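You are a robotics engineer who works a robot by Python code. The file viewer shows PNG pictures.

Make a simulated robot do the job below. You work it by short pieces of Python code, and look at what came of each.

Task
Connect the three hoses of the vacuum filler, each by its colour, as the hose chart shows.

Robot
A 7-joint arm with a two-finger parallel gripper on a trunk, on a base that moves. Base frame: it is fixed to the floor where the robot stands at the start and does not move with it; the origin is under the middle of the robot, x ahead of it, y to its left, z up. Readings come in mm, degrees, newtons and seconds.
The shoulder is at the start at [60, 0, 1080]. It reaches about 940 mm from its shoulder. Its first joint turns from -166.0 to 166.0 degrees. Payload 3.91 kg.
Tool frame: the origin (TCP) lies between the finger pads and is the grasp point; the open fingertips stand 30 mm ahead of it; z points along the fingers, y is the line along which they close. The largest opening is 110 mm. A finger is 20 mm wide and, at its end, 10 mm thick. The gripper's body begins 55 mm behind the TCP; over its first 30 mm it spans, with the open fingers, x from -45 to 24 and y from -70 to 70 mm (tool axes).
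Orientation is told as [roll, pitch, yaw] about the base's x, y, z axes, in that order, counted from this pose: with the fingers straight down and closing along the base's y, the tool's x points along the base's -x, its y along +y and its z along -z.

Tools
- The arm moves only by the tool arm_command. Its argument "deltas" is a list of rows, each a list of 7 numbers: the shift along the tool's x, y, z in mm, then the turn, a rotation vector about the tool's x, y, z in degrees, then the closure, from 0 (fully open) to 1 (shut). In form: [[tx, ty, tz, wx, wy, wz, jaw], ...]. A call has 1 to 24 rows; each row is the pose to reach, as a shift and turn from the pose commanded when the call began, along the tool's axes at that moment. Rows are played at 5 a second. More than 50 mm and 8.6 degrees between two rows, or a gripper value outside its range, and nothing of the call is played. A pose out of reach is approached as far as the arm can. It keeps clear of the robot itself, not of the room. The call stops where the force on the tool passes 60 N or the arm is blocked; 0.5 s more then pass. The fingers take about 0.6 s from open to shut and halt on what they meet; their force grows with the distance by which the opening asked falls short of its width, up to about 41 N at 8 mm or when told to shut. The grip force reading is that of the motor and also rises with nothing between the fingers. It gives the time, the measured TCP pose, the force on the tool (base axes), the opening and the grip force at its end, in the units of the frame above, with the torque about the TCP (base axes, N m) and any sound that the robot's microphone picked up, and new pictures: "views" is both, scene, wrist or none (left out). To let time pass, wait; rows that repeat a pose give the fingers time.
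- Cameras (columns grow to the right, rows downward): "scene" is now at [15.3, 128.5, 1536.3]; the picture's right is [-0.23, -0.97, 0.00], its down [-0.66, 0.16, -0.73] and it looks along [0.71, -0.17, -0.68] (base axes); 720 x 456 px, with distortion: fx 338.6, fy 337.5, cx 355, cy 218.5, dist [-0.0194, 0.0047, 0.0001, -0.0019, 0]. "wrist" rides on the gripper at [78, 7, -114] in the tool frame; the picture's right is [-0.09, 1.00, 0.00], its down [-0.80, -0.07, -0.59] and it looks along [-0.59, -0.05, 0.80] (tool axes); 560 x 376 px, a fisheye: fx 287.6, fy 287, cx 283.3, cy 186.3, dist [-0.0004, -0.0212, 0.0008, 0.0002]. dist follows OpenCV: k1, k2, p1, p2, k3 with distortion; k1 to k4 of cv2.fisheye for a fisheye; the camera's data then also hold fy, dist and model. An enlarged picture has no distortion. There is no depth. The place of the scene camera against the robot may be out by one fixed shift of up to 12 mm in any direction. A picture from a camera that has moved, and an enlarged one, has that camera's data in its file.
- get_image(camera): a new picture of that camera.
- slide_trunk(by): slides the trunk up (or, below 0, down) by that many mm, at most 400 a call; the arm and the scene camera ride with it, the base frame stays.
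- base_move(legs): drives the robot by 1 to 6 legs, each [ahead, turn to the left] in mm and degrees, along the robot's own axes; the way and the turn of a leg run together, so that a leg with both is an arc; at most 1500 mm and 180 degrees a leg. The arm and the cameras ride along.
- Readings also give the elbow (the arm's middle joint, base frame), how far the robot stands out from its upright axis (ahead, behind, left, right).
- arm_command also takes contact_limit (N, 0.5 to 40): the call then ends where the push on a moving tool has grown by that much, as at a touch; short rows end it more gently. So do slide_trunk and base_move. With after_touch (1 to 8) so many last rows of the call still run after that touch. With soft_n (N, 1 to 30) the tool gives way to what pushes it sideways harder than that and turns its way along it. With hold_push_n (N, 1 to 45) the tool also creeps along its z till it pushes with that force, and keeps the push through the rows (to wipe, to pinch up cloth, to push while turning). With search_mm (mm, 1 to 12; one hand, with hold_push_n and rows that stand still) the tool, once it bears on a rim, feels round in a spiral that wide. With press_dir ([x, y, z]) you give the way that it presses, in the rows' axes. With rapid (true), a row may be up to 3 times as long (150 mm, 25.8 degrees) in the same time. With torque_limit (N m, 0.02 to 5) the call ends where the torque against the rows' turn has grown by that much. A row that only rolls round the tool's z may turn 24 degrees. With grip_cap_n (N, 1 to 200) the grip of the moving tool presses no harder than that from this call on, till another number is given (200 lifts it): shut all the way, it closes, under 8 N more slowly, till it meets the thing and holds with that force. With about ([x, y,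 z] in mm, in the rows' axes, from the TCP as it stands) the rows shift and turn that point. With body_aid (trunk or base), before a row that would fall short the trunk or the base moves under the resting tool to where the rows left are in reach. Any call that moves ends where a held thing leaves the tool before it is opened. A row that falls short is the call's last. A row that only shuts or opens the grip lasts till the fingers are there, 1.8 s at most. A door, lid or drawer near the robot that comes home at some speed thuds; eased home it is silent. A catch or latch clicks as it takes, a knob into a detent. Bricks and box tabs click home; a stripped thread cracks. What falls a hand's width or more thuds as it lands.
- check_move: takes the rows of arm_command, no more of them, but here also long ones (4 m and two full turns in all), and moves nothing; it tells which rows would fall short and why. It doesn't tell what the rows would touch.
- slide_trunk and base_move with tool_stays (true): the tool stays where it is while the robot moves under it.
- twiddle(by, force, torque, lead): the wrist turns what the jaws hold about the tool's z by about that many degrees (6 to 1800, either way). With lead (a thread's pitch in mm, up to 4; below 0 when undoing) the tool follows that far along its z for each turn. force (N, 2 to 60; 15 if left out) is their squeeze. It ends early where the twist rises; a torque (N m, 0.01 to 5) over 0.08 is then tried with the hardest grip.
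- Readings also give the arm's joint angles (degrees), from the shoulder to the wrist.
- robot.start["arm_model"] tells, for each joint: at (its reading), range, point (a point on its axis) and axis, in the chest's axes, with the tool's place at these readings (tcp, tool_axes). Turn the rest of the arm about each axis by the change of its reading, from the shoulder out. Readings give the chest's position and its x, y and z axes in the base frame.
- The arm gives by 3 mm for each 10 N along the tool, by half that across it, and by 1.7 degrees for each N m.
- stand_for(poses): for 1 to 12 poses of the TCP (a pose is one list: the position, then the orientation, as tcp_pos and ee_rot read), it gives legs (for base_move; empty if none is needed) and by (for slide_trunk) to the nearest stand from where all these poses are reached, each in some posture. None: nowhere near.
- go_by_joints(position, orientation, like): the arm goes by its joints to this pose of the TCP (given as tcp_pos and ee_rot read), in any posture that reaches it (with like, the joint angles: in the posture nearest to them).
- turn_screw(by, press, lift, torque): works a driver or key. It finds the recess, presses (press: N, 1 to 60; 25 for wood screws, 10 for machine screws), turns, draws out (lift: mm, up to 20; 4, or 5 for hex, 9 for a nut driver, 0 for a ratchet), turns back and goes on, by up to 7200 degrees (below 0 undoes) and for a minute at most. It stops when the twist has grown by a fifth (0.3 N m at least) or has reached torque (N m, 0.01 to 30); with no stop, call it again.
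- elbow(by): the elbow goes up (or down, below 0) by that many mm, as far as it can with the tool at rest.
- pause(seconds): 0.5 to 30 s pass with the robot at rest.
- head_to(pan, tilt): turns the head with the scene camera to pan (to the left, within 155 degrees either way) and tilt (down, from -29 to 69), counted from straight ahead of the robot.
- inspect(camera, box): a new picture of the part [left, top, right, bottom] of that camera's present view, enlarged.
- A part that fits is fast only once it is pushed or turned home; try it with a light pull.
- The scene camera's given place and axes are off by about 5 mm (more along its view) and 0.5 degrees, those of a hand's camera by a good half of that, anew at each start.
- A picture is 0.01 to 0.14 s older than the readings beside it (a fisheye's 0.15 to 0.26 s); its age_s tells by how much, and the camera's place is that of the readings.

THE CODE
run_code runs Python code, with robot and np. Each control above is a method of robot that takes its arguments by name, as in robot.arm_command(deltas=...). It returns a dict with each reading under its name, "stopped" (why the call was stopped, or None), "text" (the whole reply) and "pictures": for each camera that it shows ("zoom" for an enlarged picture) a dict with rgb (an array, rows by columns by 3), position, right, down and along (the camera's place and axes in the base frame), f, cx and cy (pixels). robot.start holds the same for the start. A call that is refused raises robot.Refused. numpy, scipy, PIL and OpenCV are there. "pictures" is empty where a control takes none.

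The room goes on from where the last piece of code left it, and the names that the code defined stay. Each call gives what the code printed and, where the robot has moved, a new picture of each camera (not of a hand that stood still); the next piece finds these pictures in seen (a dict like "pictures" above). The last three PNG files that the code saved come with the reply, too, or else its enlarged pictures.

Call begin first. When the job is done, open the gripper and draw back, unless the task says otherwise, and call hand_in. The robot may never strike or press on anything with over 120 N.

Request:
begin()

```text
The code runs in /workdir/runs/start0.
time: 0.0
tcp_pos: [382.3, -47.6, 1251.9]
ee_rot: [0.0, 0.0, 0.1]
wrist_force: [-0.3, 0.4, -0.3]
wrist_torque: [-0.01, -0.02, 0.02]
width: 109.9
grasp_force: 0.0
joint angles: [11.6, -9.6, 2.6, 106.4, 0.4, 83.2, -9.1]
elbow: [35.4, 4.6, 1461.6]
trunk travel left (down, up): [-525.0, 85.0]
robot x, y, heading: [-0.6, -0.8, -0.2]
stands out: [427.0, 250.0, 258.0, 258.0]
chest position: [0.3, -0.2, 1080.1]
chest axes: [[1.0, 0.0, 0.0], [0.0, 1.0, -0.0001], [0.0, 0.0001, 1.0]]
head pan, tilt: [-13.2, 42.9]
at 0 s; pictures: scene, wrist
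```

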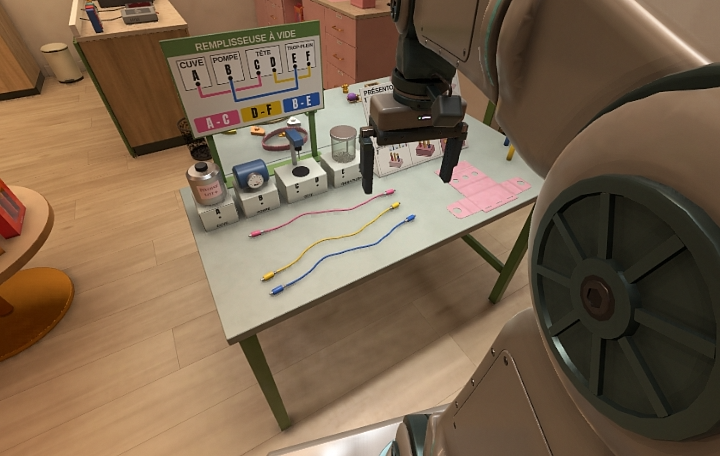

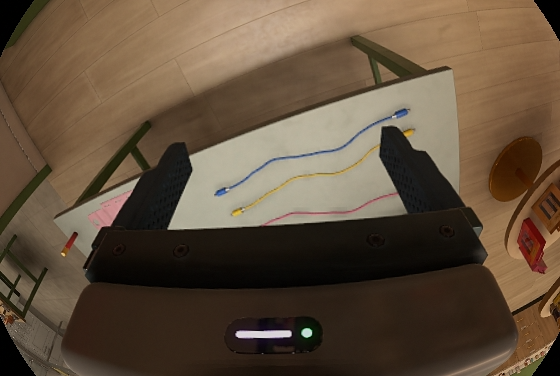

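```python
print({k:(v if k not in('pictures',) else list(v)) for k,v in robot.start.items()})
from PIL import Image
for i,b in enumerate([[150,10,340,140],[170,120,380,250],[230,170,430,310]]):
    r=robot.inspect(camera='scene',box=b)
    p=r['pictures']['zoom']
    print({k:(v if k!='rgb' else v.shape) for k,v in p.items()})
    Image.fromarray(p['rgb']).save(f'z{i}.png')
```

```text
{'stopped': None, 'text': 'time: 0.0\ntcp_pos: [382.3, -47.6, 1251.9]\nee_rot: [0.0, 0.0, 0.1]\nwrist_force: [-0.3, 0.4, -0.3]\nwrist_torque: [-0.01, -0.02, 0.02]\nwidth: 109.9\ngrasp_force: 0.0\njoint angles: [11.6, -9.6, 2.6, 106.4, 0.4, 83.2, -9.1]\nelbow: [35.4, 4.6, 1461.6]\ntrunk travel left (down, up): [-525.0, 85.0]\nrobot x, y, heading: [-0.6, -0.8, -0.2]\nstands out: [427.0, 250.0, 258.0, 258.0]\nchest position: [0.3, -0.2, 1080.1]\nchest axes: [[1.0, 0.0, 0.0], [0.0, 1.0, -0.0001], [0.0, 0.0001, 1.0]]\nhead pan, tilt: [-13.2, 42.9]', 'time': 0.0, 'tcp_pos': [382.3, -47.6, 1251.9], 'ee_rot': [0.0, 0.0, 0.1], 'wrist_force': [-0.3, 0.4, -0.3], 'wrist_torque': [-0.01, -0.02, 0.02], 'width': 109.9, 'grasp_force': 0.0, 'joint angles': [11.6, -9.6, 2.6, 106.4, 0.4, 83.2, -9.1], 'elbow': [35.4, 4.6, 1461.6], 'trunk travel left (down, up)': [-525.0, 85.0], 'robot x, y, heading': [-0.6, -0.8, -0.2], 'stands out': [427.0, 250.0, 258.0, 258.0], 'chest position': [0.3, -0.2, 1080.1], 'chest axes': [[1.0, 0.0, 0.0], [0.0, 1.0, -0.0001], [0.0, 0.0001, 1.0]], 'head pan, tilt': [-13.2, 42.9], 'pictures': ['scene', 'wrist'], 'arm_model': {'at': [11.61, -9.62, 2.64, 106.43, 0.44, 83.17, -9.06], 'range': [[-164.0, 164.0], [-84.0, 118.0], [-147.0, 147.0], [2.0, 147.0], [-164.0, 164.0], [-115.0, 115.0], [-172.0, 172.0]], 'point': [[60.0, -0.1, -159.9], [60.0, -0.1, 0.1], [41.3, 3.8, 112.5], [34.6, 6.9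, 381.0], [148.9, -11.0, 405.3], [382.3, -48.2, 377.0], [382.3, -48.2, 307.0]], 'axis': [[0.0, 0.0001, -1.0], [0.2012, 0.9795, 0.0001], [-0.1637, 0.0336, 0.9859], [0.1565, 0.9876, -0.0076], [0.9805, -0.1563, -0.1188], [0.1574, 0.9875, 0.0001], [0.0001, 0.0001, -1.0]], 'slides': [False, False, False, False, False, False, False], 'tcp': [382.3, -48.2, 172.0], 'tool_axes': [[-1.0, 0.0, -0.0001], [0.0, 1.0, 0.0001], [0.0001, 0.0001, -1.0]]}}
{'position': array([  15.3,  128.5, 1536.3]), 'right': array([-2.287e-01, -9.735e-01,  1.000e-04]), 'down': array([-0.6632,  0.1558, -0.732 ]), 'along': array([ 0.7126, -0.1675, -0.6813]), 'f': 1166.8, 'cx': 741.4, 'cy': 728.1, 'age_s': 0.02, 'rgb': (456, 720, 3)}
{'position': array([  15.3,  128.5, 1536.3]), 'right': array([-2.287e-01, -9.735e-01,  1.000e-04]), 'down': array([-0.6632,  0.1558, -0.732 ]), 'along': array([ 0.7126, -0.1675, -0.6813]), 'f': 1156.9, 'cx': 634.1, 'cy': 343.7, 'age_s': 0.02, 'rgb': (456, 720, 3)}
{'position': array([  15.3,  128.5, 1536.3]), 'right': array([-2.287e-01, -9.735e-01,  1.000e-04]), 'down': array([-0.6632,  0.1558, -0.732 ]), 'along': array([ 0.7126, -0.1675, -0.6813]), 'f': 1097.4, 'cx': 440.7, 'cy': 157.9, 'age_s': 0.02, 'rgb': (456, 720, 3)}
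at 0 s; pictures: z0.png, z1.png, z2.png
```

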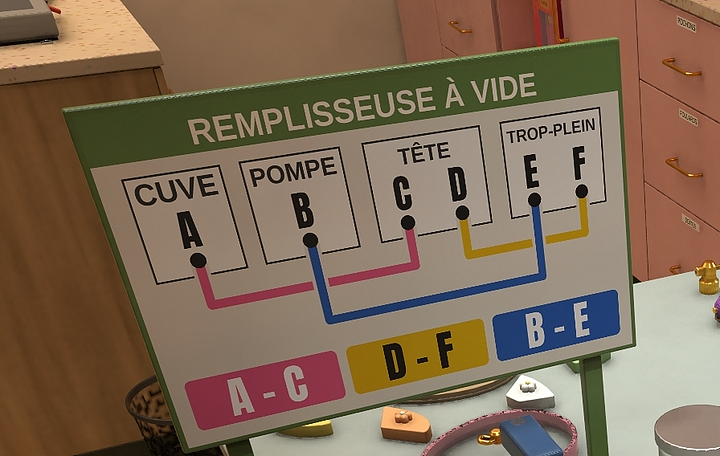

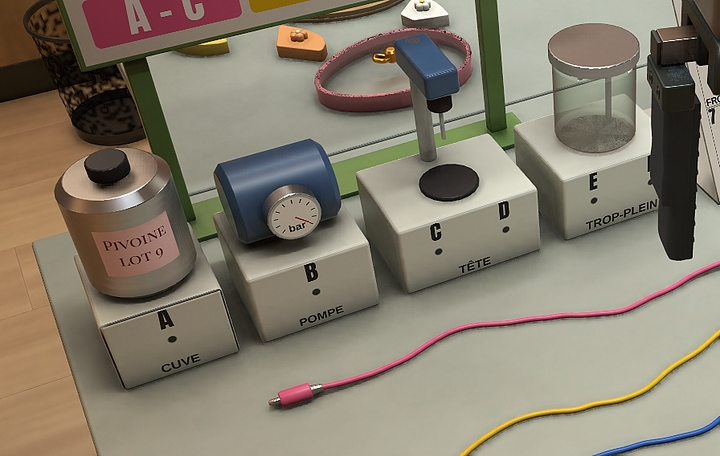

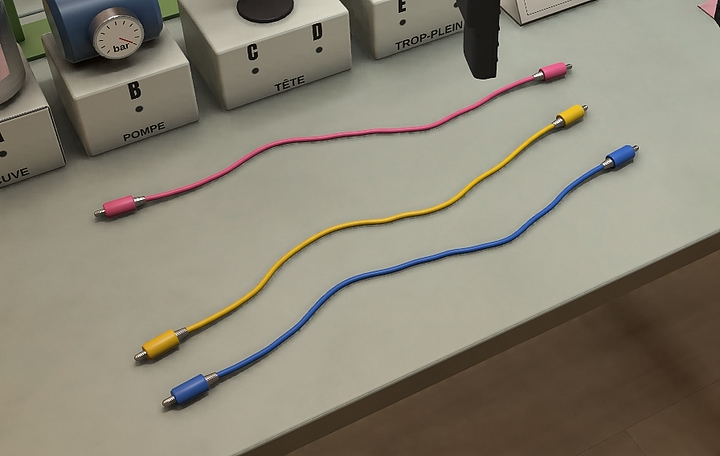

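```python
import cv2, numpy as np
from scipy.spatial.transform import Rotation as Rot
np.set_printoptions(precision=2,suppress=True,linewidth=160)
for k,p in robot.start['pictures'].items():
    print(k,{a:(v if a!='rgb' else v.shape) for a,v in p.items()})
def ray(p,u,v):
    f=p['f']; fy=p.get('fy',f)
    K=np.array([[f,0,p['cx']],[0,fy,p['cy']],[0,0,1.]])
    pt=np.array([[[u,v]]],float)
    if p.get('dist') is not None:
        d=np.array(p['dist'],float)
        if 'fish' in str(p.get('model','')):
            x,y=cv2.fisheye.undistortPoints(pt,K,d)[0,0]
        else:
            x,y=cv2.undistortPoints(pt,K,d)[0,0]
    else:
        x=(u-p['cx'])/f;y=(v-p['cy'])/fy
    d=np.array(p['right'])*x+np.array(p['down'])*y+np.array(p['along'])
    return np.array(p['position'],float),d/np.linalg.norm(d)
def proj(p,X):
    X=np.atleast_2d(np.array(X,float))-p['position']
    c=np.stack([X@p['right'],X@p['down'],X@p['along']],1)
    f=p['f']; fy=p.get('fy',f)
    K=np.array([[f,0,p['cx']],[0,fy,p['cy']],[0,0,1.]])
    if p.get('dist') is not None:
        d=np.array(p['dist'],float)
        if 'fish' in str(p.get('model','')):
            return cv2.fisheye.projectPoints(c[:,None,:],np.zeros(3),np.zeros(3),K,d)[0][:,0]
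        return cv2.projectPoints(c,np.zeros(3),np.zeros(3),K,d)[0][:,0]
    return np.stack([p['cx']+f*c[:,0]/c[:,2],p['cy']+fy*c[:,1]/c[:,2]],1)
def tri(rays):
    A=np.zeros((3,3));b=np.zeros(3)
    for o,d in rays:
        M=np.eye(3)-np.outer(d,d);A+=M;b+=M@o
    X=np.linalg.solve(A,b)
    return X,[round(float(np.linalg.norm(np.cross(X-o,d))),2) for o,d in rays]
def onz(r,z):
    o,d=r; return o+d*(z-o[2])/d[2]
S=robot.start['pictures']['scene'];W=robot.start['pictures']['wrist']
for n,a,b in [('blueL',(277,291),(401,113)),('blueR',(411,218),(221,192)),('yelR',(395,205),(237,212)),('corner',(228,340),(453,68))]:
    print(n,tri([ray(S,*a),ray(W,*b)]))
def zoom(cam,box,name=None):
    p=robot.inspect(camera=cam,box=[int(x) for x in box])['pictures']['zoom']
    if name: Image.fromarray(p['rgb']).save(name)
    return p
z0=zoom('scene',[245,260,305,300],'z0.png');z1=zoom('scene',[195,185,295,240],'z1.png');z2=zoom('wrist',[370,90,440,150],'z2.png')
```

```text
scene {'position': array([  15.3,  128.5, 1536.3]), 'right': array([-0.23, -0.97,  0.  ]), 'down': array([-0.66,  0.16, -0.73]), 'along': array([ 0.71, -0.17, -0.68]), 'f': 338.6, 'cx': 355.0, 'cy': 218.5, 'fy': 337.5, 'dist': array([-0.02,  0.  ,  0.  , -0.  ,  0.  ]), 'model': 'radial', 'age_s': 0.02, 'rgb': (456, 720, 3)}
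wrist {'position': array([ 303.8,  -39.5, 1364.2]), 'right': array([0.09, 1.  , 0.  ]), 'down': array([ 0.8 , -0.07,  0.6 ]), 'along': array([ 0.59, -0.05, -0.8 ]), 'f': 287.6, 'cx': 283.3, 'cy': 186.3, 'fy': 287.0, 'dist': array([-0.  , -0.02,  0.  ,  0.  ]), 'model': 'fisheye', 'age_s': 0.207, 'rgb': (376, 560, 3)}
blueL (array([543.45, 200.71, 813.83]), [8.37, 8.37])
blueR (array([ 687.53, -207.98,  855.01]), [8.3, 8.3])
yelR (array([ 761.53, -184.65,  845.74]), [10.15, 10.15])
corner (array([433.51, 316.65, 817.35]), [7.36, 7.36])
at 0 s; pictures: z0.png, z1.png, z2.png
```

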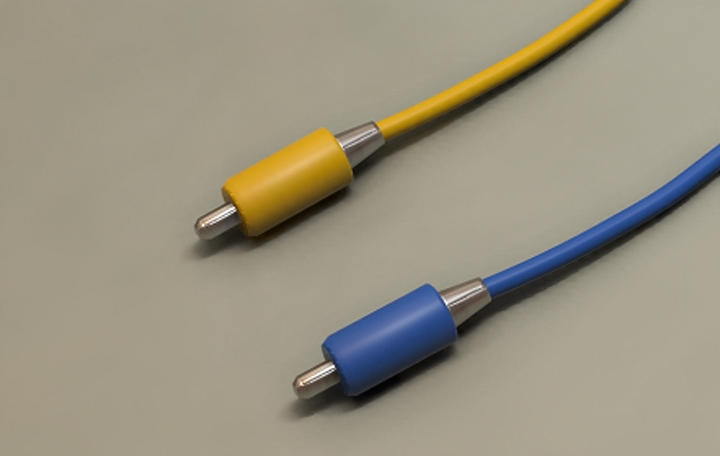

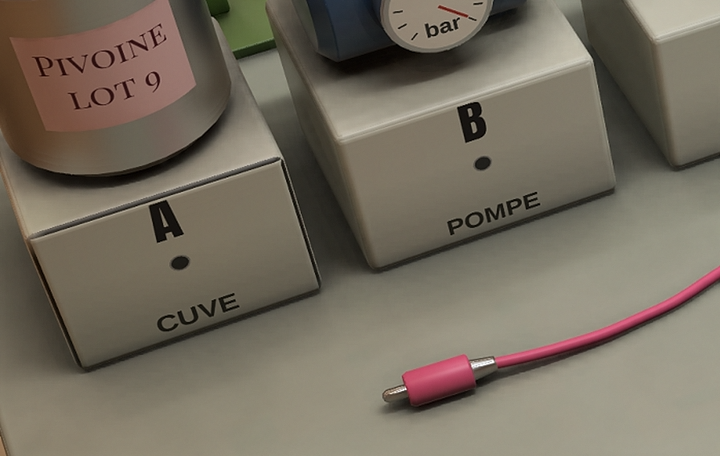

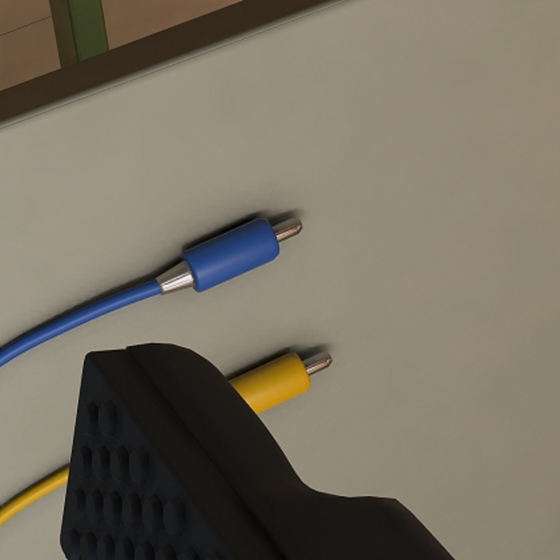

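```python
for n,a in dict(cornerFL=(228,340),edgeR=(530,202),cornerBL=(180,190),A_bl=(206,231),A_br=(239,220),B_bl=(246,217),B_br=(280,206),C_bl=(289,204),C_br=(327,191),E_bl=(335,187),pinkL=(256,233),pinkR=(391,192),yelL=(268,276),yelR=(395,205),bluL=(277,291),bluR=(411,218)).items():
    print(n,onz(ray(S,*a),830))
R0=np.diag([-1.,1,-1])
def RofE(e): return Rot.from_euler('xyz',e,degrees=True).as_matrix()@R0
def EofR(R): return Rot.from_matrix(R@R0.T).as_euler('xyz',degrees=True)
st={'r':robot.start,'jaw':0.0}
def upd(r):
    st['r']=r; return r
def cur():
    r=st['r']; return np.array(r['tcp_pos'],float),RofE(r['ee_rot'])
def show(r=None):
    r=r or st['r']
    print('t',r['time'],'tcp',r['tcp_pos'],'rot',r['ee_rot'],'F',r['wrist_force'],'T',r['wrist_torque'],'w',r['width'],'g',r['grasp_force'],'J',r['joint angles'],'stop',r['stopped'])
def mkrows(p,R,jaw,step=30,astep=6,n=None):
    p0,Rc=cur()
    d=Rc.T@(np.array(p,float)-p0); w=Rot.from_matrix(Rc.T@R).as_rotvec(degrees=True)
    n=n or max(1,int(np.ceil(max(np.linalg.norm(d)/step,np.linalg.norm(w)/astep))))
    return [[*(d*i/n),*(w*i/n),jaw] for i in range(1,n+1)]
def go(p,R=None,jaw=None,step=30,astep=6,views='none',quiet=False,**kw):
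    if R is None: R=cur()[1]
    R=np.array(R,float)
    if R.shape==(3,): R=RofE(R)
    if jaw is None: jaw=st['jaw']
    st['jaw']=jaw
    for _ in range(6):
        rows=mkrows(p,R,jaw,step,astep)
        last=len(rows)<=24
        r=upd(robot.arm_command(deltas=[[float(x) for x in q] for q in rows[:24]],views=views if last else 'none',**kw))
        if last or r['stopped']: break
    if not quiet: show(r)
    return r
def chk(p,R):
    R=np.array(R,float)
    if R.shape==(3,): R=RofE(R)
    return robot.check_move(deltas=[[float(x) for x in q] for q in mkrows(p,R,st['jaw'],n=8)])['text']
for pose in [([700,280,880],[0,-30,20]),([860,-130,880],[0,-30,20]),([560,200,850],[0,-30,110]),([720,-220,850],[0,-30,-70]),([550,100,1050],[0,-20,20])]:
    print(pose,chk(*pose))
```

```text
cornerFL [432.77 318.69 830.  ]
edgeR [ 700.72 -618.47  830.  ]
cornerBL [1027.12  497.38  830.  ]
A_bl [801.61 394.8  830.  ]
A_br [828.33 300.58 830.  ]
B_bl [837.35 279.77 830.  ]
B_br [865.85 174.16 830.  ]
C_bl [869.18 145.34 830.  ]
C_br [907.79  15.2  830.  ]
E_bl [923.27 -15.02 830.  ]
pinkL [759.43 251.19 830.  ]
pinkR [ 853.63 -192.35  830.  ]
yelL [592.07 224.19 830.  ]
yelR [ 786.73 -184.42  830.  ]
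bluL [539.69 204.53 830.  ]
bluR [ 716.94 -213.1   830.  ]
([700, 280, 880], [0, -30, 20]) every row is in reach
([860, -130, 880], [0, -30, 20]) every row is in reach
([560, 200, 850], [0, -30, 110]) every row is in reach
([720, -220, 850], [0, -30, -70]) every row is in reach
([550, 100, 1050], [0, -20, 20]) every row is in reach
at 0 s; pictures: scene, wrist
```

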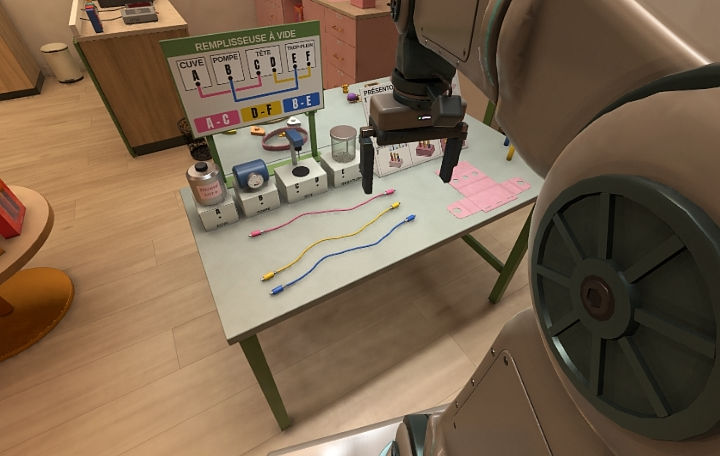

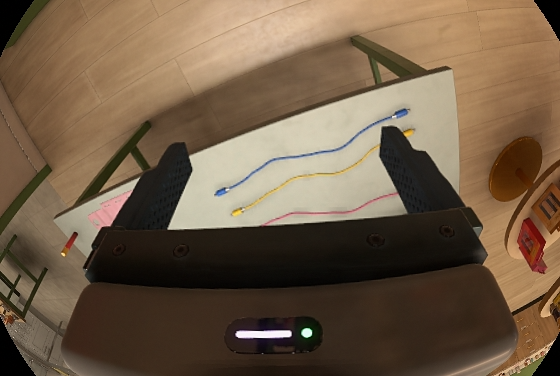

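```python
V={}
r=go([600,180,1080],[0,-25,16],views='both'); V['a']=r['pictures']['wrist']
Image.fromarray(V['a']['rgb']).save('a.png')
r=go([690,-100,1080],[0,-25,16],views='both'); V['b']=r['pictures']['wrist']
```

```text
t 3.0 tcp [599.9, 178.5, 1081.5] rot [0.0, -25.1, 16.0] F [0.4, 0.8, 1.4] T [0.01, 0.04, 0.0] w 109.9 g 0.2 J [-7.8, 20.8, 13.7, 102.3, -11.7, 32.9, 12.0] stop None
t 5.5 tcp [690.1, -98.6, 1078.5] rot [0.0, -25.0, 15.9] F [-0.2, -0.1, -0.7] T [-0.02, 0.04, -0.02] w 109.9 g 0.1 J [26.0, 32.5, 19.5, 84.9, 1.6, 41.6, -28.4] stop None
at 5 s; pictures: scene, wrist, a.png
```

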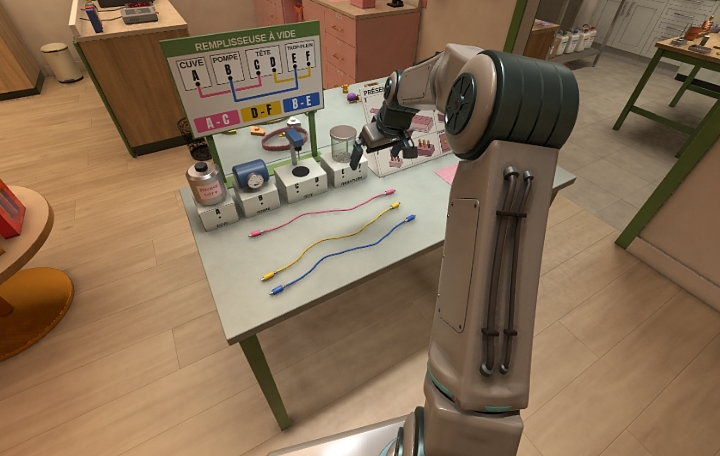

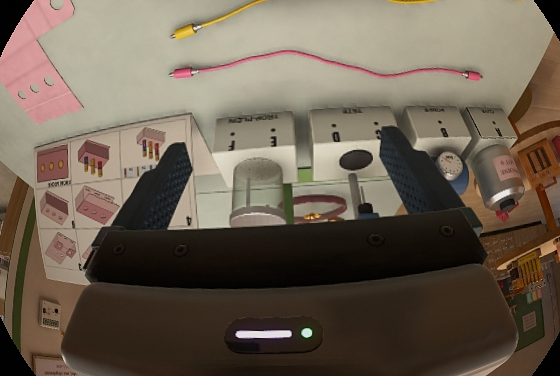

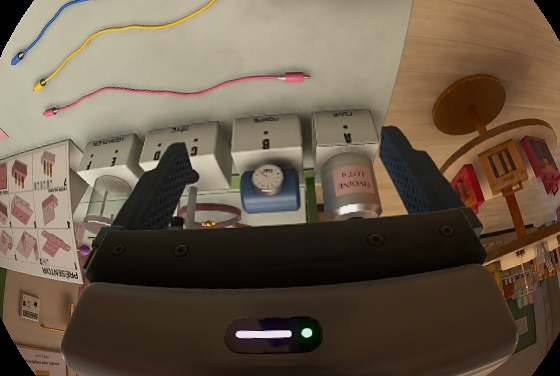

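```python
A,B=V['a'],V['b']
for n,a,b in [('pinkL',(294,77),(474,76)),('pinkR',(51,112),(183,73)),('yelR',(38,86),(184,32)),('pA',(345,130),(495,119)),('pB',(267,135),(440,122)),('pC',(194,138),(373,125)),('pD',(160,141),(336,127)),('pE',(117,147),(274,131)),('pF',(91,150),(233,134))]:
    print(n,tri([ray(A,*a),ray(B,*b)]))
z=zoom('wrist',[200,90,320,210],'z0.png')
z=zoom('scene',[320,140,400,200],'z1.png')
```

```text
pinkL (array([739.93, 232.88, 829.62]), [0.06, 0.06])
pinkR (array([ 841.13, -203.59,  824.32]), [0.83, 0.83])
yelR (array([ 767.75, -198.81,  829.11]), [0.51, 0.51])
pA (array([794.23, 324.77, 862.96]), [6.35, 6.35])
pB (array([836.71, 209.22, 859.78]), [2.66, 2.66])
pC (array([870.58,  91.33, 856.64]), [2.21, 2.21])
pD (array([882.28,  30.83, 859.79]), [3.54, 3.54])
pE (array([911.16, -60.98, 856.61]), [3.73, 3.73])
pF (array([ 924.47, -123.89,  857.55]), [4.49, 4.49])
at 5 s; pictures: z0.png, z1.png
```

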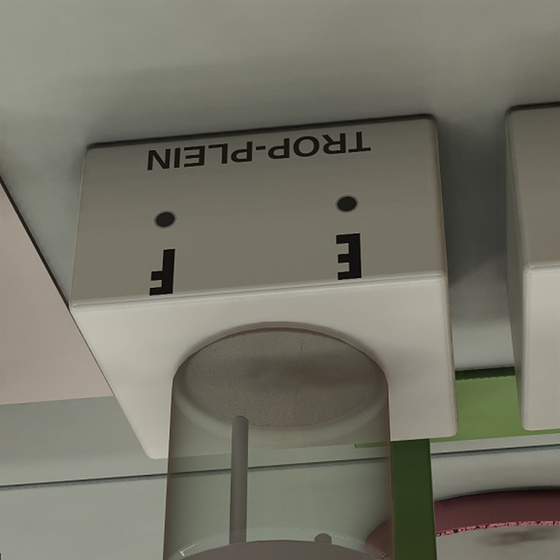

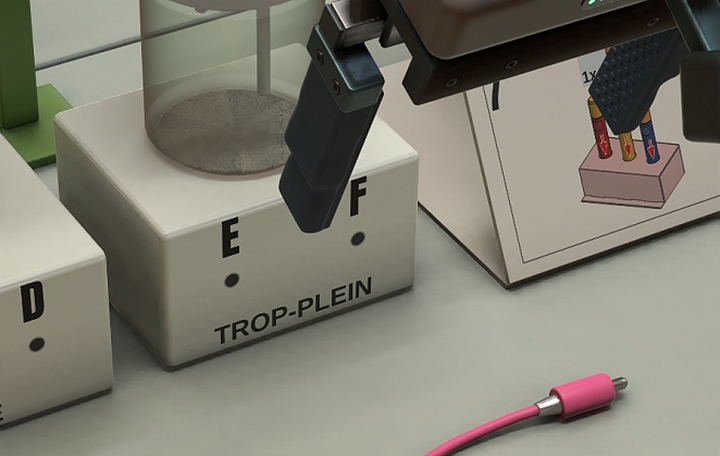

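```python
import time,datetime
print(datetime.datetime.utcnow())
th=np.radians(16); U=np.array([np.cos(th),np.sin(th),0]); Vv=np.array([-np.sin(th),np.cos(th),0]); Z=np.array([0,0,1.])
P=dict(A=np.array([800,328,860.]),B=np.array([835,209,860.]),C=np.array([868,91,860.]),D=np.array([885,31,860.]),E=np.array([911,-61,860.]),F=np.array([927,-123,860.]))
def findport(p,X,maxd=12):
    g=cv2.GaussianBlur(cv2.cvtColor(p['rgb'],cv2.COLOR_RGB2GRAY),(0,0),1.2).astype(float)
    uv=proj(p,X)[0]; dist=np.linalg.norm(X-p['position']); s=p['f']/dist
    u,v=int(uv[0]),int(uv[1]); R=int(14*s)
    sub=g[max(0,v-R):v+R,max(0,u-R):u+R]
    if sub.size==0: return None
    bg=np.percentile(sub,60); lo=np.percentile(sub,1.5)
    m=(g<(bg*0.5+lo*0.5)).astype(np.uint8)
    cs,_=cv2.findContours(m,cv2.RETR_EXTERNAL,cv2.CHAIN_APPROX_NONE)
    best=None
    for c in cs:
        if len(c)<20: continue
        (cx,cy),(a,b),an=cv2.fitEllipse(c); ar=cv2.contourArea(c)
        if ar<=0: continue
        fill=ar/(np.pi*a*b/4)
        big=max(a,b)/s
        d=np.hypot(cx-uv[0],cy-uv[1])/s
        if 0.95<fill<1.03 and 5<big<11 and d<maxd and min(a,b)/max(a,b)>0.35:
            if best is None or d<best[0]: best=(d,cx,cy,big,min(a,b)/s)
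    return best
OBS=[]
def zoomat(X,half=32,cam='wrist',base=None):
    base=base or robot.get_image(camera=cam)['pictures'][cam]
    u,v=proj(base,X)[0]; H,Wd=base['rgb'].shape[:2]
    if not(5<u<Wd-5 and 5<v<H-5): return None
    hx=half*(1.58 if cam=='scene' else 1)
    l=int(np.clip(u-hx,0,Wd-2*hx)); t=int(np.clip(v-half,0,H-2*half))
    return zoom(cam,[l,t,l+2*hx,t+2*half])
def obsports(names='ABCDEF',maxd=12):
    base=robot.get_image(camera='wrist')['pictures']['wrist']; tiles=[]
    for n in names:
        u,v=proj(base,P[n])[0]
        if not(40<u<520 and 10<v<222): continue
        p=zoomat(P[n],base=base)
        b=findport(p,P[n],maxd); im=p['rgb'].copy()
        if b:
            OBS.append(dict(n=n,cam={k:v for k,v in p.items() if k!='rgb'},uv=b[1:3],pose=cur()))
            cv2.drawMarker(im,(int(b[1]),int(b[2])),(0,255,0),0,20,1)
        print(n,None if b is None else np.round(b,1),end='; ')
        tiles.append(cv2.resize(im,(200,200)))
    print()
    return tiles
def sheet(tiles,name,nc=6):
    while len(tiles)%nc: tiles.append(np.zeros_like(tiles[0]))
    Image.fromarray(np.vstack([np.hstack(tiles[i:i+nc]) for i in range(0,len(tiles),nc)])).save(name)
T=[]
for X,e in [(P['E']-U*150+Z*110,[0,-30,16]),(P['E']-U*110+Z*70,[0,-35,16]),(P['C']-U*110+Z*70,[0,-35,16]),(P['B']+Vv*60-U*110+Z*70,[0,-35,16])]:
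    go(X,e); T+=obsports()
sheet(T,'t.png')
```

```text
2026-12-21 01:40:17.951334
t 7.0 tcp [765.3, -104.2, 971.7] rot [-0.1, -29.9, 16.1] F [0.3, -0.6, 0.3] T [0.01, -0.02, 0.0] w 109.9 g 0.1 J [23.3, 49.4, 19.0, 74.7, 0.4, 31.1, -30.5] stop None
B None; C [  7.1 290.7 294.6   8.4   6.3]; D [  0.5 269.7 302.2   7.5   6. ]; E [  2.1 292.  297.6   6.9   5.7]; F [  3.4 309.1 308.    6.9   5.7]; 
t 7.9 tcp [806.4, -92.2, 929.0] rot [-0.1, -35.0, 16.2] F [0.1, -0.1, -0.4] T [-0.01, -0.03, 0.02] w 109.9 g 0.0 J [22.1, 57.4, 20.5, 68.7, 0.7, 24.8, -32.1] stop None
C [  7.4 290.1 296.    8.8   6.8]; D None; E [  1.6 298.4 293.8   6.8   6. ]; F [  2.5 310.9 304.6   7.    6. ]; 
t 9.5 tcp [764.6, 61.6, 930.9] rot [-0.1, -35.1, 16.3] F [0.4, 0.3, 0.5] T [0.01, -0.01, -0.01] w 109.9 g 0.1 J [4.2, 48.5, 11.0, 84.3, 2.0, 13.7, -17.3] stop None
Traceback (most recent call last):
  File "code6", line 53, in <module>
    go(X,e); T+=obsports()
                ~~~~~~~~^^
  File "code6", line 40, in obsports
    b=findport(p,P[n],maxd); im=p['rgb'].copy()
  File "code6", line 20, in findport
    fill=ar/(np.pi*a*b/4)
         ~~^^~~~~~~~~~~~~
ZeroDivisionError: float division by zero
at 9 s; pictures: scene, wrist, 030_zoom.png, 031_zoom.png, 034_zoom.png
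```

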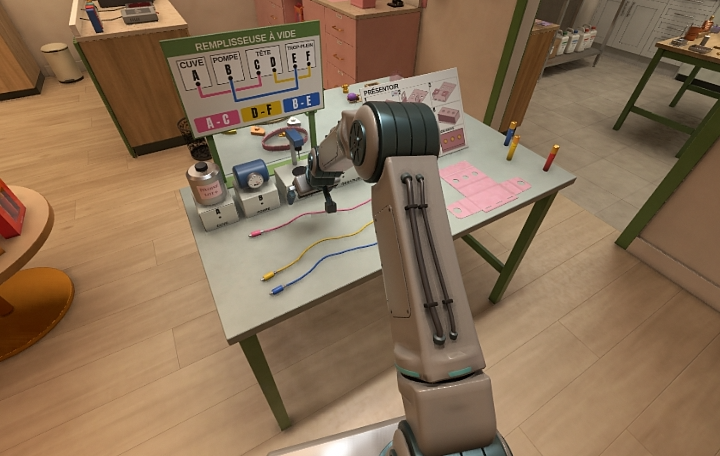

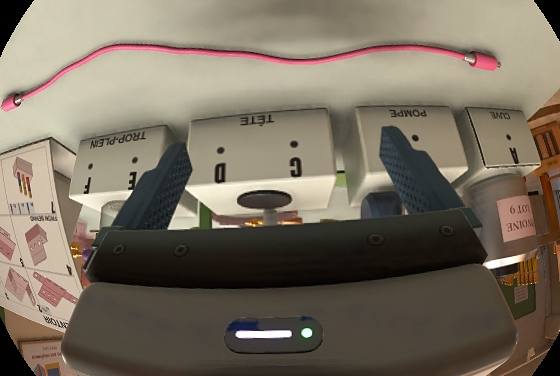

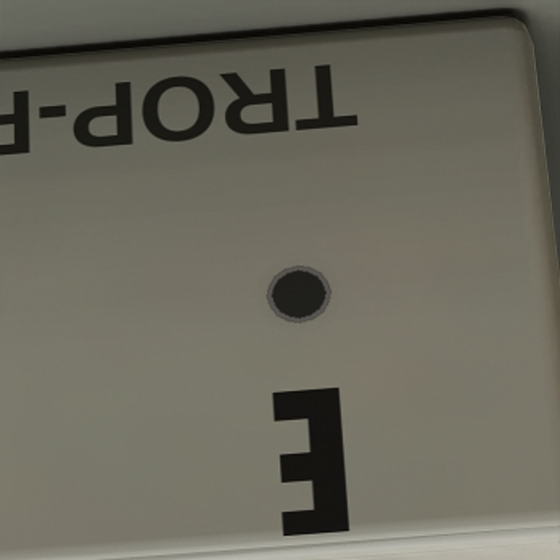

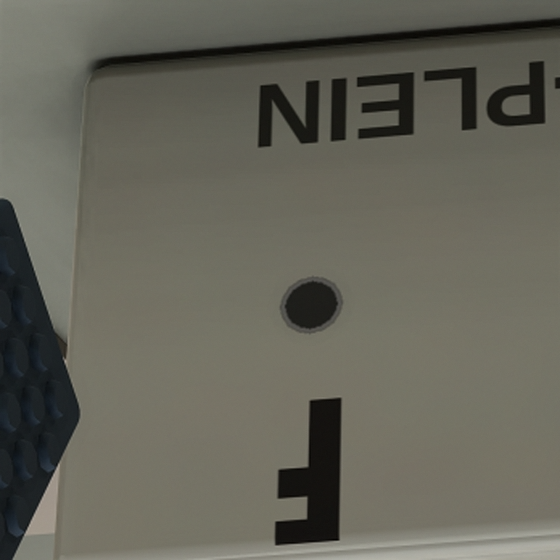

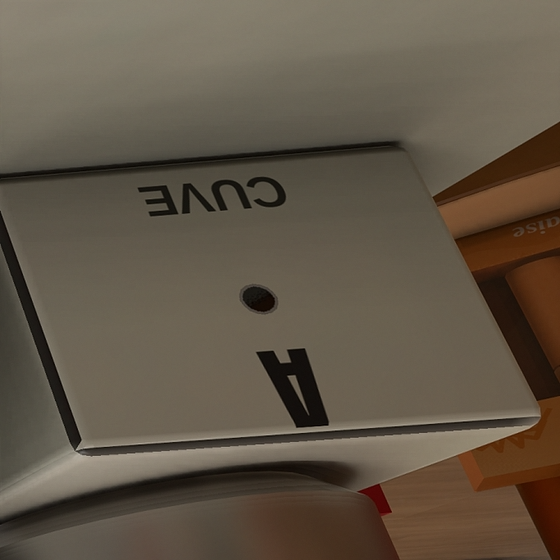

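```python
def findport(p,X,maxd=12):
    g=cv2.GaussianBlur(cv2.cvtColor(p['rgb'],cv2.COLOR_RGB2GRAY),(0,0),1.2).astype(float)
    uv=proj(p,X)[0]; dist=np.linalg.norm(X-p['position']); s=p['f']/dist
    u,v=int(uv[0]),int(uv[1]); R=int(14*s)
    sub=g[max(0,v-R):v+R,max(0,u-R):u+R]
    if sub.size==0: return None
    bg=np.percentile(sub,60); lo=np.percentile(sub,1.5)
    m=(g<(bg*0.5+lo*0.5)).astype(np.uint8)
    cs,_=cv2.findContours(m,cv2.RETR_EXTERNAL,cv2.CHAIN_APPROX_NONE)
    best=None
    for c in cs:
        if len(c)<20: continue
        (cx,cy),(a,b),an=cv2.fitEllipse(c); ar=cv2.contourArea(c)
        if ar<=0 or a*b<=0: continue
        fill=ar/(np.pi*a*b/4)
        big=max(a,b)/s
        d=np.hypot(cx-uv[0],cy-uv[1])/s
        if 0.95<fill<1.03 and 5<big<12 and d<maxd and min(a,b)/max(a,b)>0.35:
            if best is None or d<best[0]: best=(d,cx,cy,big,min(a,b)/s)
    return best
go(P['C']-U*170+Z*140,[0,-25,16])
r=upd(robot.slide_trunk(by=-130,tool_stays=True)); show()
OBS_old=OBS; OBS=[]
T=[]
for X,e in [(P['C']-U*110+Z*70,[0,-28,16]),(P['B']+Vv*60-U*110+Z*70,[0,-28,16]),(P['B']+Vv*60-U*160+Z*140,[0,-20,16]),(P['A']-U*110+Z*60,[0,-28,-5]),(P['B']-U*110+Z*60,[0,-28,40]),(P['D']-U*110+Z*60,[0,-28,40]),(P['E']-U*110+Z*60,[0,-28,-5]),(P['F']-U*110+Z*60,[0,-28,16])]:
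    go(X,e); T+=obsports()
sheet(T,'t.png',8)
```

```text
t 10.8 tcp [703.4, 45.5, 1001.7] rot [0.3, -25.1, 15.4] F [0.2, 0.7, -0.3] T [0.03, 0.01, -0.03] w 109.9 g 0.0 J [3.8, 36.6, 8.6, 90.1, 1.7, 29.1, -14.8] stop None
t 13.2 tcp [703.6, 45.9, 1002.1] rot [0.3, -25.1, 15.4] F [0.7, -0.1, -0.3] T [-0.01, -0.03, -0.01] w 109.9 g 0.1 J [4.4, 29.2, 9.8, 80.4, 1.0, 46.2, -12.9] stop None
t 14.4 tcp [761.8, 60.3, 928.0] rot [0.0, -27.7, 16.0] F [0.4, -0.6, -0.2] T [0.0, 0.0, 0.03] w 109.9 g 0.1 J [2.3, 40.8, 9.2, 73.2, -0.2, 39.2, -12.6] stop None
A [  4.4 243.1 291.6  11.8   7.2]; B None; C [  5.8 322.  268.8   6.8   5.7]; D [  1.4 288.9 275.6   6.9   5.7]; E None; F [  2.8 327.5 286.    9.4   6.3]; 
t 16.3 tcp [712.7, 235.3, 929.7] rot [-0.1, -27.8, 15.9] F [0.4, 0.6, 0.8] T [0.0, -0.02, -0.02] w 109.9 g 0.1 J [-19.3, 38.5, 2.0, 76.8, -5.8, 37.2, 8.4] stop None
A [  4.5 301.8 275.1   7.3   5.9]; B [  1.9 292.8 272.4   7.    5.8]; C [  5.5 336.6 280.7   8.8   6.3]; D [  2.8 307.  278.   10.2   6.5]; 
t 17.3 tcp [665.1, 222.7, 1001.6] rot [0.2, -20.3, 16.2] F [0.0, 0.3, 0.6] T [-0.02, 0.01, -0.02] w 109.9 g 0.0 J [-18.3, 30.9, 3.5, 76.2, -4.1, 52.8, 6.7] stop None
A [  4.1 284.5 268.5   7.2   5.3]; B [  3.5 282.5 272.6   7.    5.2]; C None; D [  3.9 303.6 283.4   8.9   5.4]; E [  3.3 316.2 280.2  11.    5.8]; F None; 
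t 18.6 tcp [694.3, 298.8, 919.1] rot [-0.3, -28.0, -4.7] F [0.7, -0.4, -0.3] T [0.03, -0.01, 0.01] w 109.9 g 0.0 J [-35.6, 42.7, -10.2, 71.7, -12.6, 43.3, 41.7] stop None
A [  0.3 273.2 288.    7.    5.8]; B [  2.9 274.2 279.3   6.9   5.1]; C None; D None; 
t 20.7 tcp [727.8, 180.0, 916.6] rot [0.0, -28.2, 39.9] F [-1.4, 0.0, 0.6] T [0.01, -0.02, -0.01] w 109.9 g 0.1 J [2.8, 41.9, 23.3, 76.2, -3.9, 38.9, -25.9] stop None
A [  3.5 296.7 270.3   7.1   5.3]; B [  2.3 284.6 271.6   7.    6. ]; C [  5.  344.3 292.   10.    7.2]; D None; 
t 22.5 tcp [778.3, -0.9, 921.0] rot [-0.1, -28.1, 39.8] F [0.3, 0.3, -0.2] T [0.02, 0.0, 0.02] w 109.9 g 0.0 J [19.0, 49.6, 26.9, 62.4, -1.1, 50.2, -43.7] stop None
A [  5.1 269.7 270.9   8.5   3.7]; B None; C [  5.3 323.3 285.9   6.8   5.5]; D [  1.3 280.5 276.8   6.9   5.8]; E [  1.  307.6 294.8   9.    6.7]; F [  1.  323.4 308.8  11.9   7.7]; 
t 24.5 tcp [805.6, -95.1, 922.1] rot [0.3, -27.5, -5.1] F [-0.3, 0.9, 0.3] T [0.02, 0.0, -0.01] w 109.9 g 0.1 J [9.7, 48.9, 4.5, 58.8, -2.9, 44.8, -0.8] stop None
C None; D [  3.7 235.7 308.8   9.4   6.8]; E [  2.  260.8 297.8   7.1   5.9]; F [  2.1 268.5 294.2   6.7   5.4]; 
t 25.7 tcp [821.6, -152.9, 920.4] rot [-0.4, -28.1, 16.5] F [-0.9, 0.5, 1.2] T [-0.01, -0.01, -0.01] w 109.9 g 0.0 J [20.9, 58.4, 16.9, 42.5, -0.4, 55.5, -31.3] stop None
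C None; D [  6.  291.6 289.3   9.1   6.6]; E [  4.4 306.1 287.    7.3   6.1]; F [  4.  309.8 297.8   6.8   5.9];
at 26 s; pictures: scene, wrist, t.png
```

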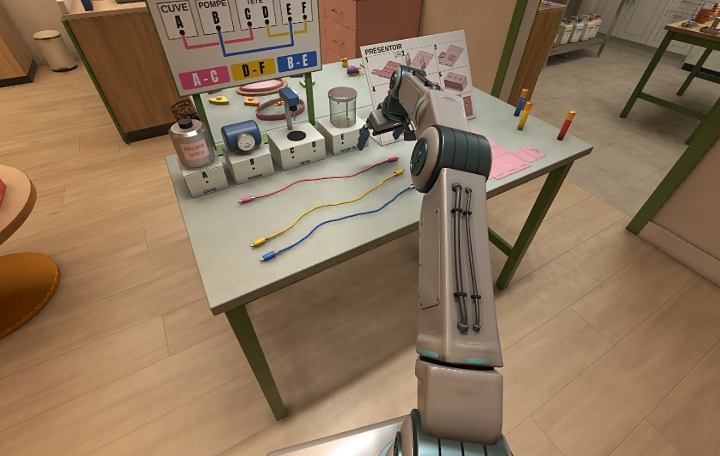

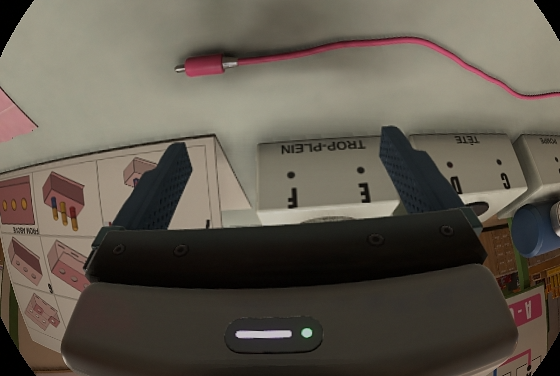

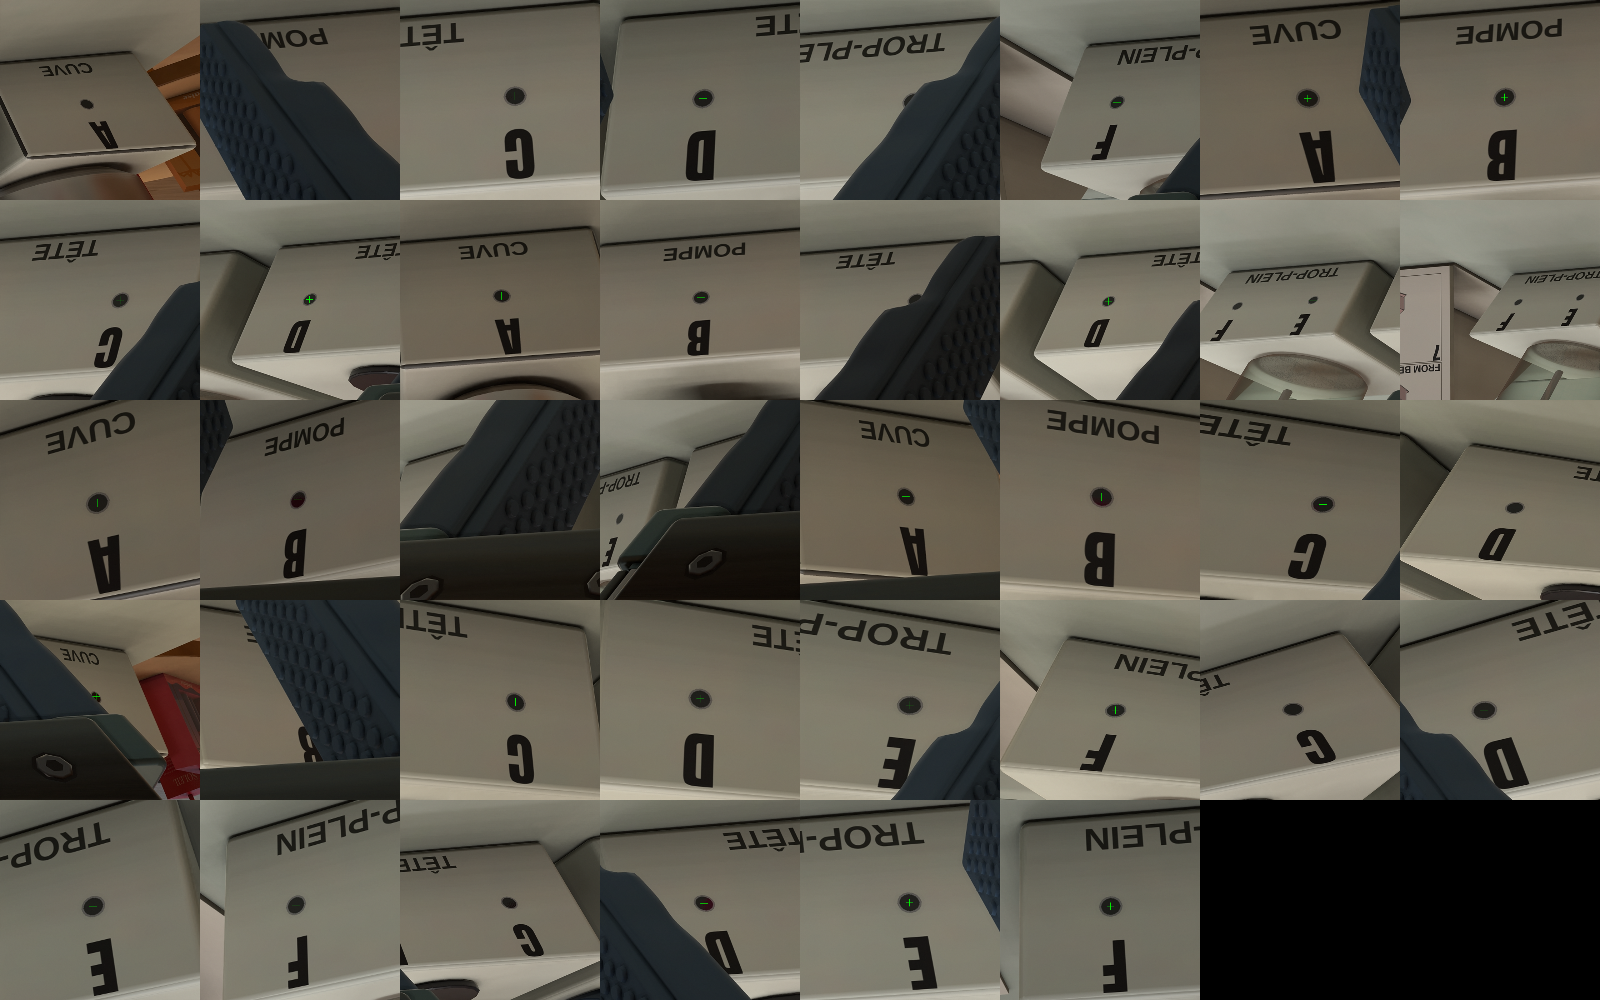

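```python
from scipy.optimize import least_squares
names='ABCDEF'
def corr(cam,c):
    M=np.stack([cam['right'],cam['down'],cam['along']],1)
    M2=M@Rot.from_rotvec(c[3:6],degrees=True).as_matrix()
    q=dict(cam); q['position']=np.array(cam['position'])+M@c[:3]; q['right'],q['down'],q['along']=M2.T
    return q
def resid(x,obs,prior=True):
    c=x[:6]; out=[]
    for o in obs:
        X=x[6+3*names.index(o['n']):][:3]
        oo,d=ray(corr(o['cam'],c),*o['uv'])
        M=np.stack([o['cam']['right'],o['cam']['down']],0)
        e=(X-oo)-d*((X-oo)@d)
        out+=list(e)
    out=np.array(out)/0.5
    return np.r_[out,c[:3]/3,c[3:]/0.3] if prior else out*0.5
x0=np.r_[np.zeros(6),np.concatenate([P[n] for n in names])]
sol=least_squares(resid,x0,args=(OBS,),loss='soft_l1')
CAL=sol.x[:6]; print('cal',CAL)
for i,n in enumerate(names):
    P[n]=sol.x[6+3*i:9+3*i].copy(); print(n,P[n],P[n]@U,P[n]@Vv,tri([ray(o['cam'],*o['uv']) for o in OBS if o['n']==n]))
e=resid(sol.x,OBS,False).reshape(-1,3); print([(o['n'],round(float(np.linalg.norm(q)),2)) for o,q in zip(OBS,e)])
J=sol.jac; print(np.sqrt(np.diag(np.linalg.inv(J.T@J))))
Q=np.array([P[n] for n in names]); k=np.polyfit(Q[:,1],Q[:,0],1); print(np.degrees(np.arctan(-k[0])), Q[:,0]-np.polyval(k,Q[:,1]))
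```

```text
cal [ 0.01  0.89 -1.58 -0.32 -0.6  -0.12]
A [799.31 326.18 861.28] 858.2545203345454 93.21982231294896 (array([796.72, 328.73, 859.67]), [1.67, 1.64, 1.05, 1.85, 0.42, 0.52])
B [831.98 203.85 863.02] 855.935165354241 -33.37479995003776 (array([832.03, 207.53, 859.83]), [1.37, 1.15, 1.48, 1.15])
C [865.16  91.95 862.96] 856.9856544642641 -150.07979935986447 (array([864.91,  95.3 , 859.72]), [0.73, 0.6, 1.12, 0.28])
D [881.84  25.91 864.26] 854.8236853010818 -218.15767008551066 (array([882.15,  29.82, 860.82]), [0.88, 0.99, 0.99, 1.27, 3.17, 2.91])
E [904.53 -64.41 866.48] 851.7379869480717 -311.2349851199107 (array([906.39, -61.07, 862.21]), [1.81, 0.86, 2.19, 1.92])
F [ 922.71 -124.43  866.01] 852.6647406273618 -373.94172942777317 (array([ 924.22, -121.71,  862.23]), [2.34, 1.01, 2.55, 1.83])
[('A', 1.95), ('C', 1.34), ('D', 1.78), ('F', 1.64), ('A', 2.34), ('B', 2.06), ('C', 0.2), ('D', 0.54), ('A', 0.96), ('B', 0.47), ('D', 0.6), ('E', 0.58), ('A', 1.25), ('B', 1.0), ('A', 0.55), ('B', 0.7), ('C', 0.81), ('A', 1.04), ('C', 0.5), ('D', 0.82), ('E', 0.47), ('F', 1.08), ('D', 2.01), ('E', 1.49), ('F', 2.49), ('D', 2.31), ('E', 1.03), ('F', 1.29)]
[1.36 2.83 1.68 0.18 0.23 0.07 1.21 1.17 2.93 1.18 1.2  3.02 1.18 1.26 2.88 1.56 1.35 2.9  2.19 1.32 2.92 3.18 1.43 3.25]
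15.258127124314473 [-0.17 -0.87  1.78  0.45 -1.5   0.31]
at 26 s; pictures: none, as the robot has not moved
```

```python
Xp=np.array([740,233,829.])
go([760,-100,1000],[0,-25,16])
PV=[]
for i,(X,e) in enumerate([(Xp+Z*90-U*40,[0,-10,16]),(Xp+Z*90-U*30-Vv*30,[0,-15,60]),(Xp+Z*100-U*10-Vv*45,[0,-20,104])]):
    if i==0: go(X+Z*60,e)
    go(X,e)
    p=zoomat(Xp,half=50); PV.append(p); Image.fromarray(p['rgb']).save(f'z{i}.png')
```

```text
t 26.9 tcp [758.8, -100.1, 998.0] rot [0.0, -25.2, 15.9] F [1.2, -1.3, 0.9] T [0.0, 0.03, -0.03] w 109.9 g 0.1 J [19.7, 41.4, 16.2, 60.7, -0.2, 56.0, -25.3] stop None
t 29.6 tcp [703.9, 225.0, 978.9] rot [0.0, -9.8, 15.8] F [0.4, 0.5, -0.2] T [0.0, 0.0, 0.01] w 109.9 g 0.0 J [-14.5, 45.2, 10.6, 53.6, -8.8, 71.9, 7.6] stop None
t 30.7 tcp [700.9, 220.4, 918.3] rot [0.1, -9.8, 15.8] F [-1.0, 0.5, -0.2] T [-0.03, -0.01, -0.02] w 109.9 g 0.1 J [-13.8, 45.9, 10.3, 62.2, -8.9, 62.6, 8.0] stop None
t 32.8 tcp [719.7, 197.9, 921.1] rot [-0.4, -15.3, 60.6] F [1.0, 0.5, 0.3] T [0.0, -0.01, 0.0] w 109.9 g 0.1 J [-0.4, 49.3, 26.9, 59.6, -11.0, 63.0, -39.8] stop None
t 35.1 tcp [742.1, 187.0, 927.8] rot [0.5, -19.9, 103.7] F [-0.3, -0.2, 0.1] T [-0.05, 0.0, -0.01] w 109.9 g 0.0 J [-2.8, 67.3, 36.3, 23.5, -13.2, 92.5, -86.3] stop None
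at 35 s; pictures: scene, wrist, z0.png, z1.png, z2.png
```

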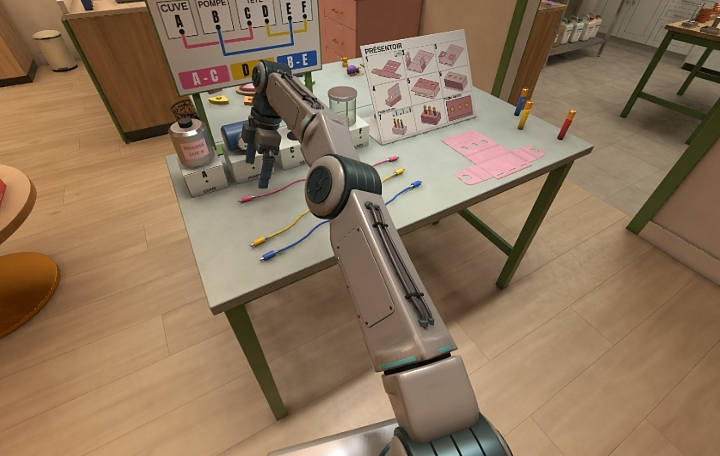

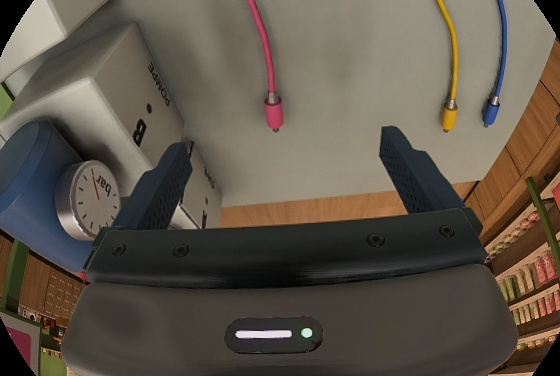

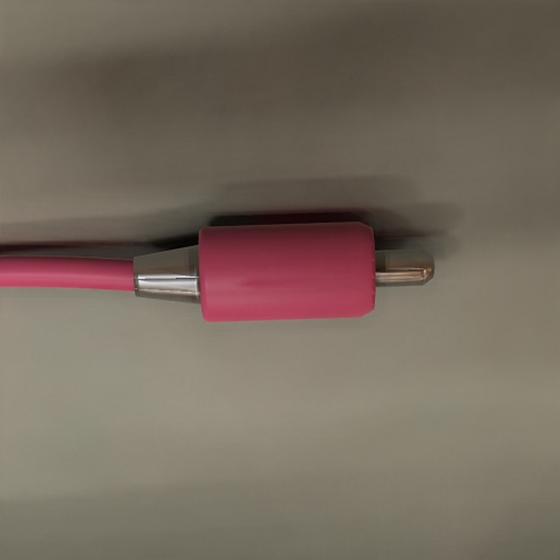

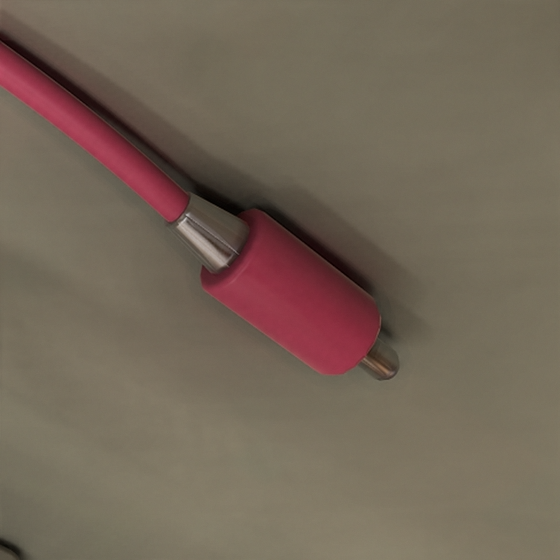

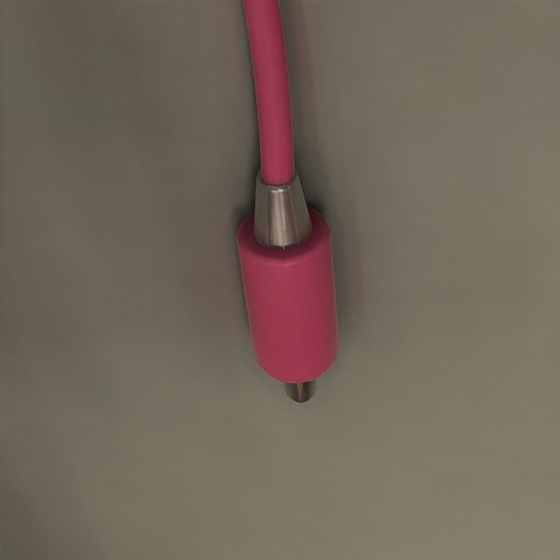

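```python
def plugpts(): pass
print(tri([ray(corr(PV[0],CAL),434,268),ray(corr(PV[1],CAL),392,373),ray(corr(PV[2],CAL),302,392)]))
print(tri([ray(corr(PV[0],CAL),134,275),ray(corr(PV[1],CAL),177,209),ray(corr(PV[2],CAL),279,183)]))
go([680,150,1000],[0,-20,90])
go([580,60,1020],[0,-20,16])
print(st['r']['text'])
r=upd(robot.base_move(legs=[[100,0]])); print(r['text'])
```

```text
(array([736.53, 254.51, 829.16]), [2.29, 1.58, 0.8])
(array([745.31, 210.1 , 830.22]), [2.61, 0.97, 1.76])
t 36.3 tcp [680.4, 150.0, 1000.8] rot [-0.4, -20.0, 90.1] F [0.1, 0.0, -0.9] T [-0.05, 0.0, 0.0] w 109.9 g 0.1 J [11.2, 44.3, 38.0, 60.2, -6.6, 75.9, -72.2] stop None
t 39.4 tcp [581.6, 58.3, 1019.4] rot [0.4, -20.1, 15.5] F [0.0, 0.8, 0.2] T [0.01, -0.02, 0.02] w 109.9 g 0.0 J [13.0, 13.0, 20.8, 100.8, -1.5, 47.2, -8.3] stop None
time: 39.4
tcp_pos: [581.6, 58.3, 1019.4]
ee_rot: [0.4, -20.1, 15.5]
wrist_force: [0.0, 0.8, 0.2]
wrist_torque: [0.01, -0.02, 0.02]
width: 109.9
grasp_force: 0.0
joint angles: [13.0, 13.0, 20.8, 100.8, -1.5, 47.2, -8.3]
elbow: [181.0, -13.6, 1313.9]
joints allow a turn about the tool's z of: [190.0, -210.0]
trunk travel left (down, up): [-395.0, 215.0]
robot x, y, heading: [-0.6, -0.8, -0.2]
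stands out: [616.0, 250.0, 258.0, 258.0]
chest position: [0.7, -0.3, 950.2]
chest axes: [[1.0, 0.0, -0.0002], [0.0, 1.0, 0.0], [0.0002, 0.0, 1.0]]
head pan, tilt: [-13.2, 42.9]
time: 40.7
tcp_pos: [677.9, 57.0, 1018.8]
ee_rot: [0.4, -20.1, 15.6]
wrist_force: [0.8, -0.3, -0.2]
wrist_torque: [-0.01, -0.02, 0.0]
width: 109.9
grasp_force: 0.0
joint angles: [13.0, 13.0, 20.8, 100.7, -1.5, 47.3, -8.5]
elbow: [279.5, -11.7, 1308.7]
trunk travel left (down, up): [-396.0, 214.0]
robot x, y, heading: [93.2, -2.7, -0.1]
stands out: [617.0, 250.0, 258.0, 258.0]
chest position: [97.7, -0.0, 950.3]
chest axes: [[1.0, -0.0017, -0.0004], [0.0017, 1.0, -0.0001], [0.0004, 0.0001, 1.0]]
head pan, tilt: [-13.2, 42.9]
at 41 s; pictures: scene, wrist
```

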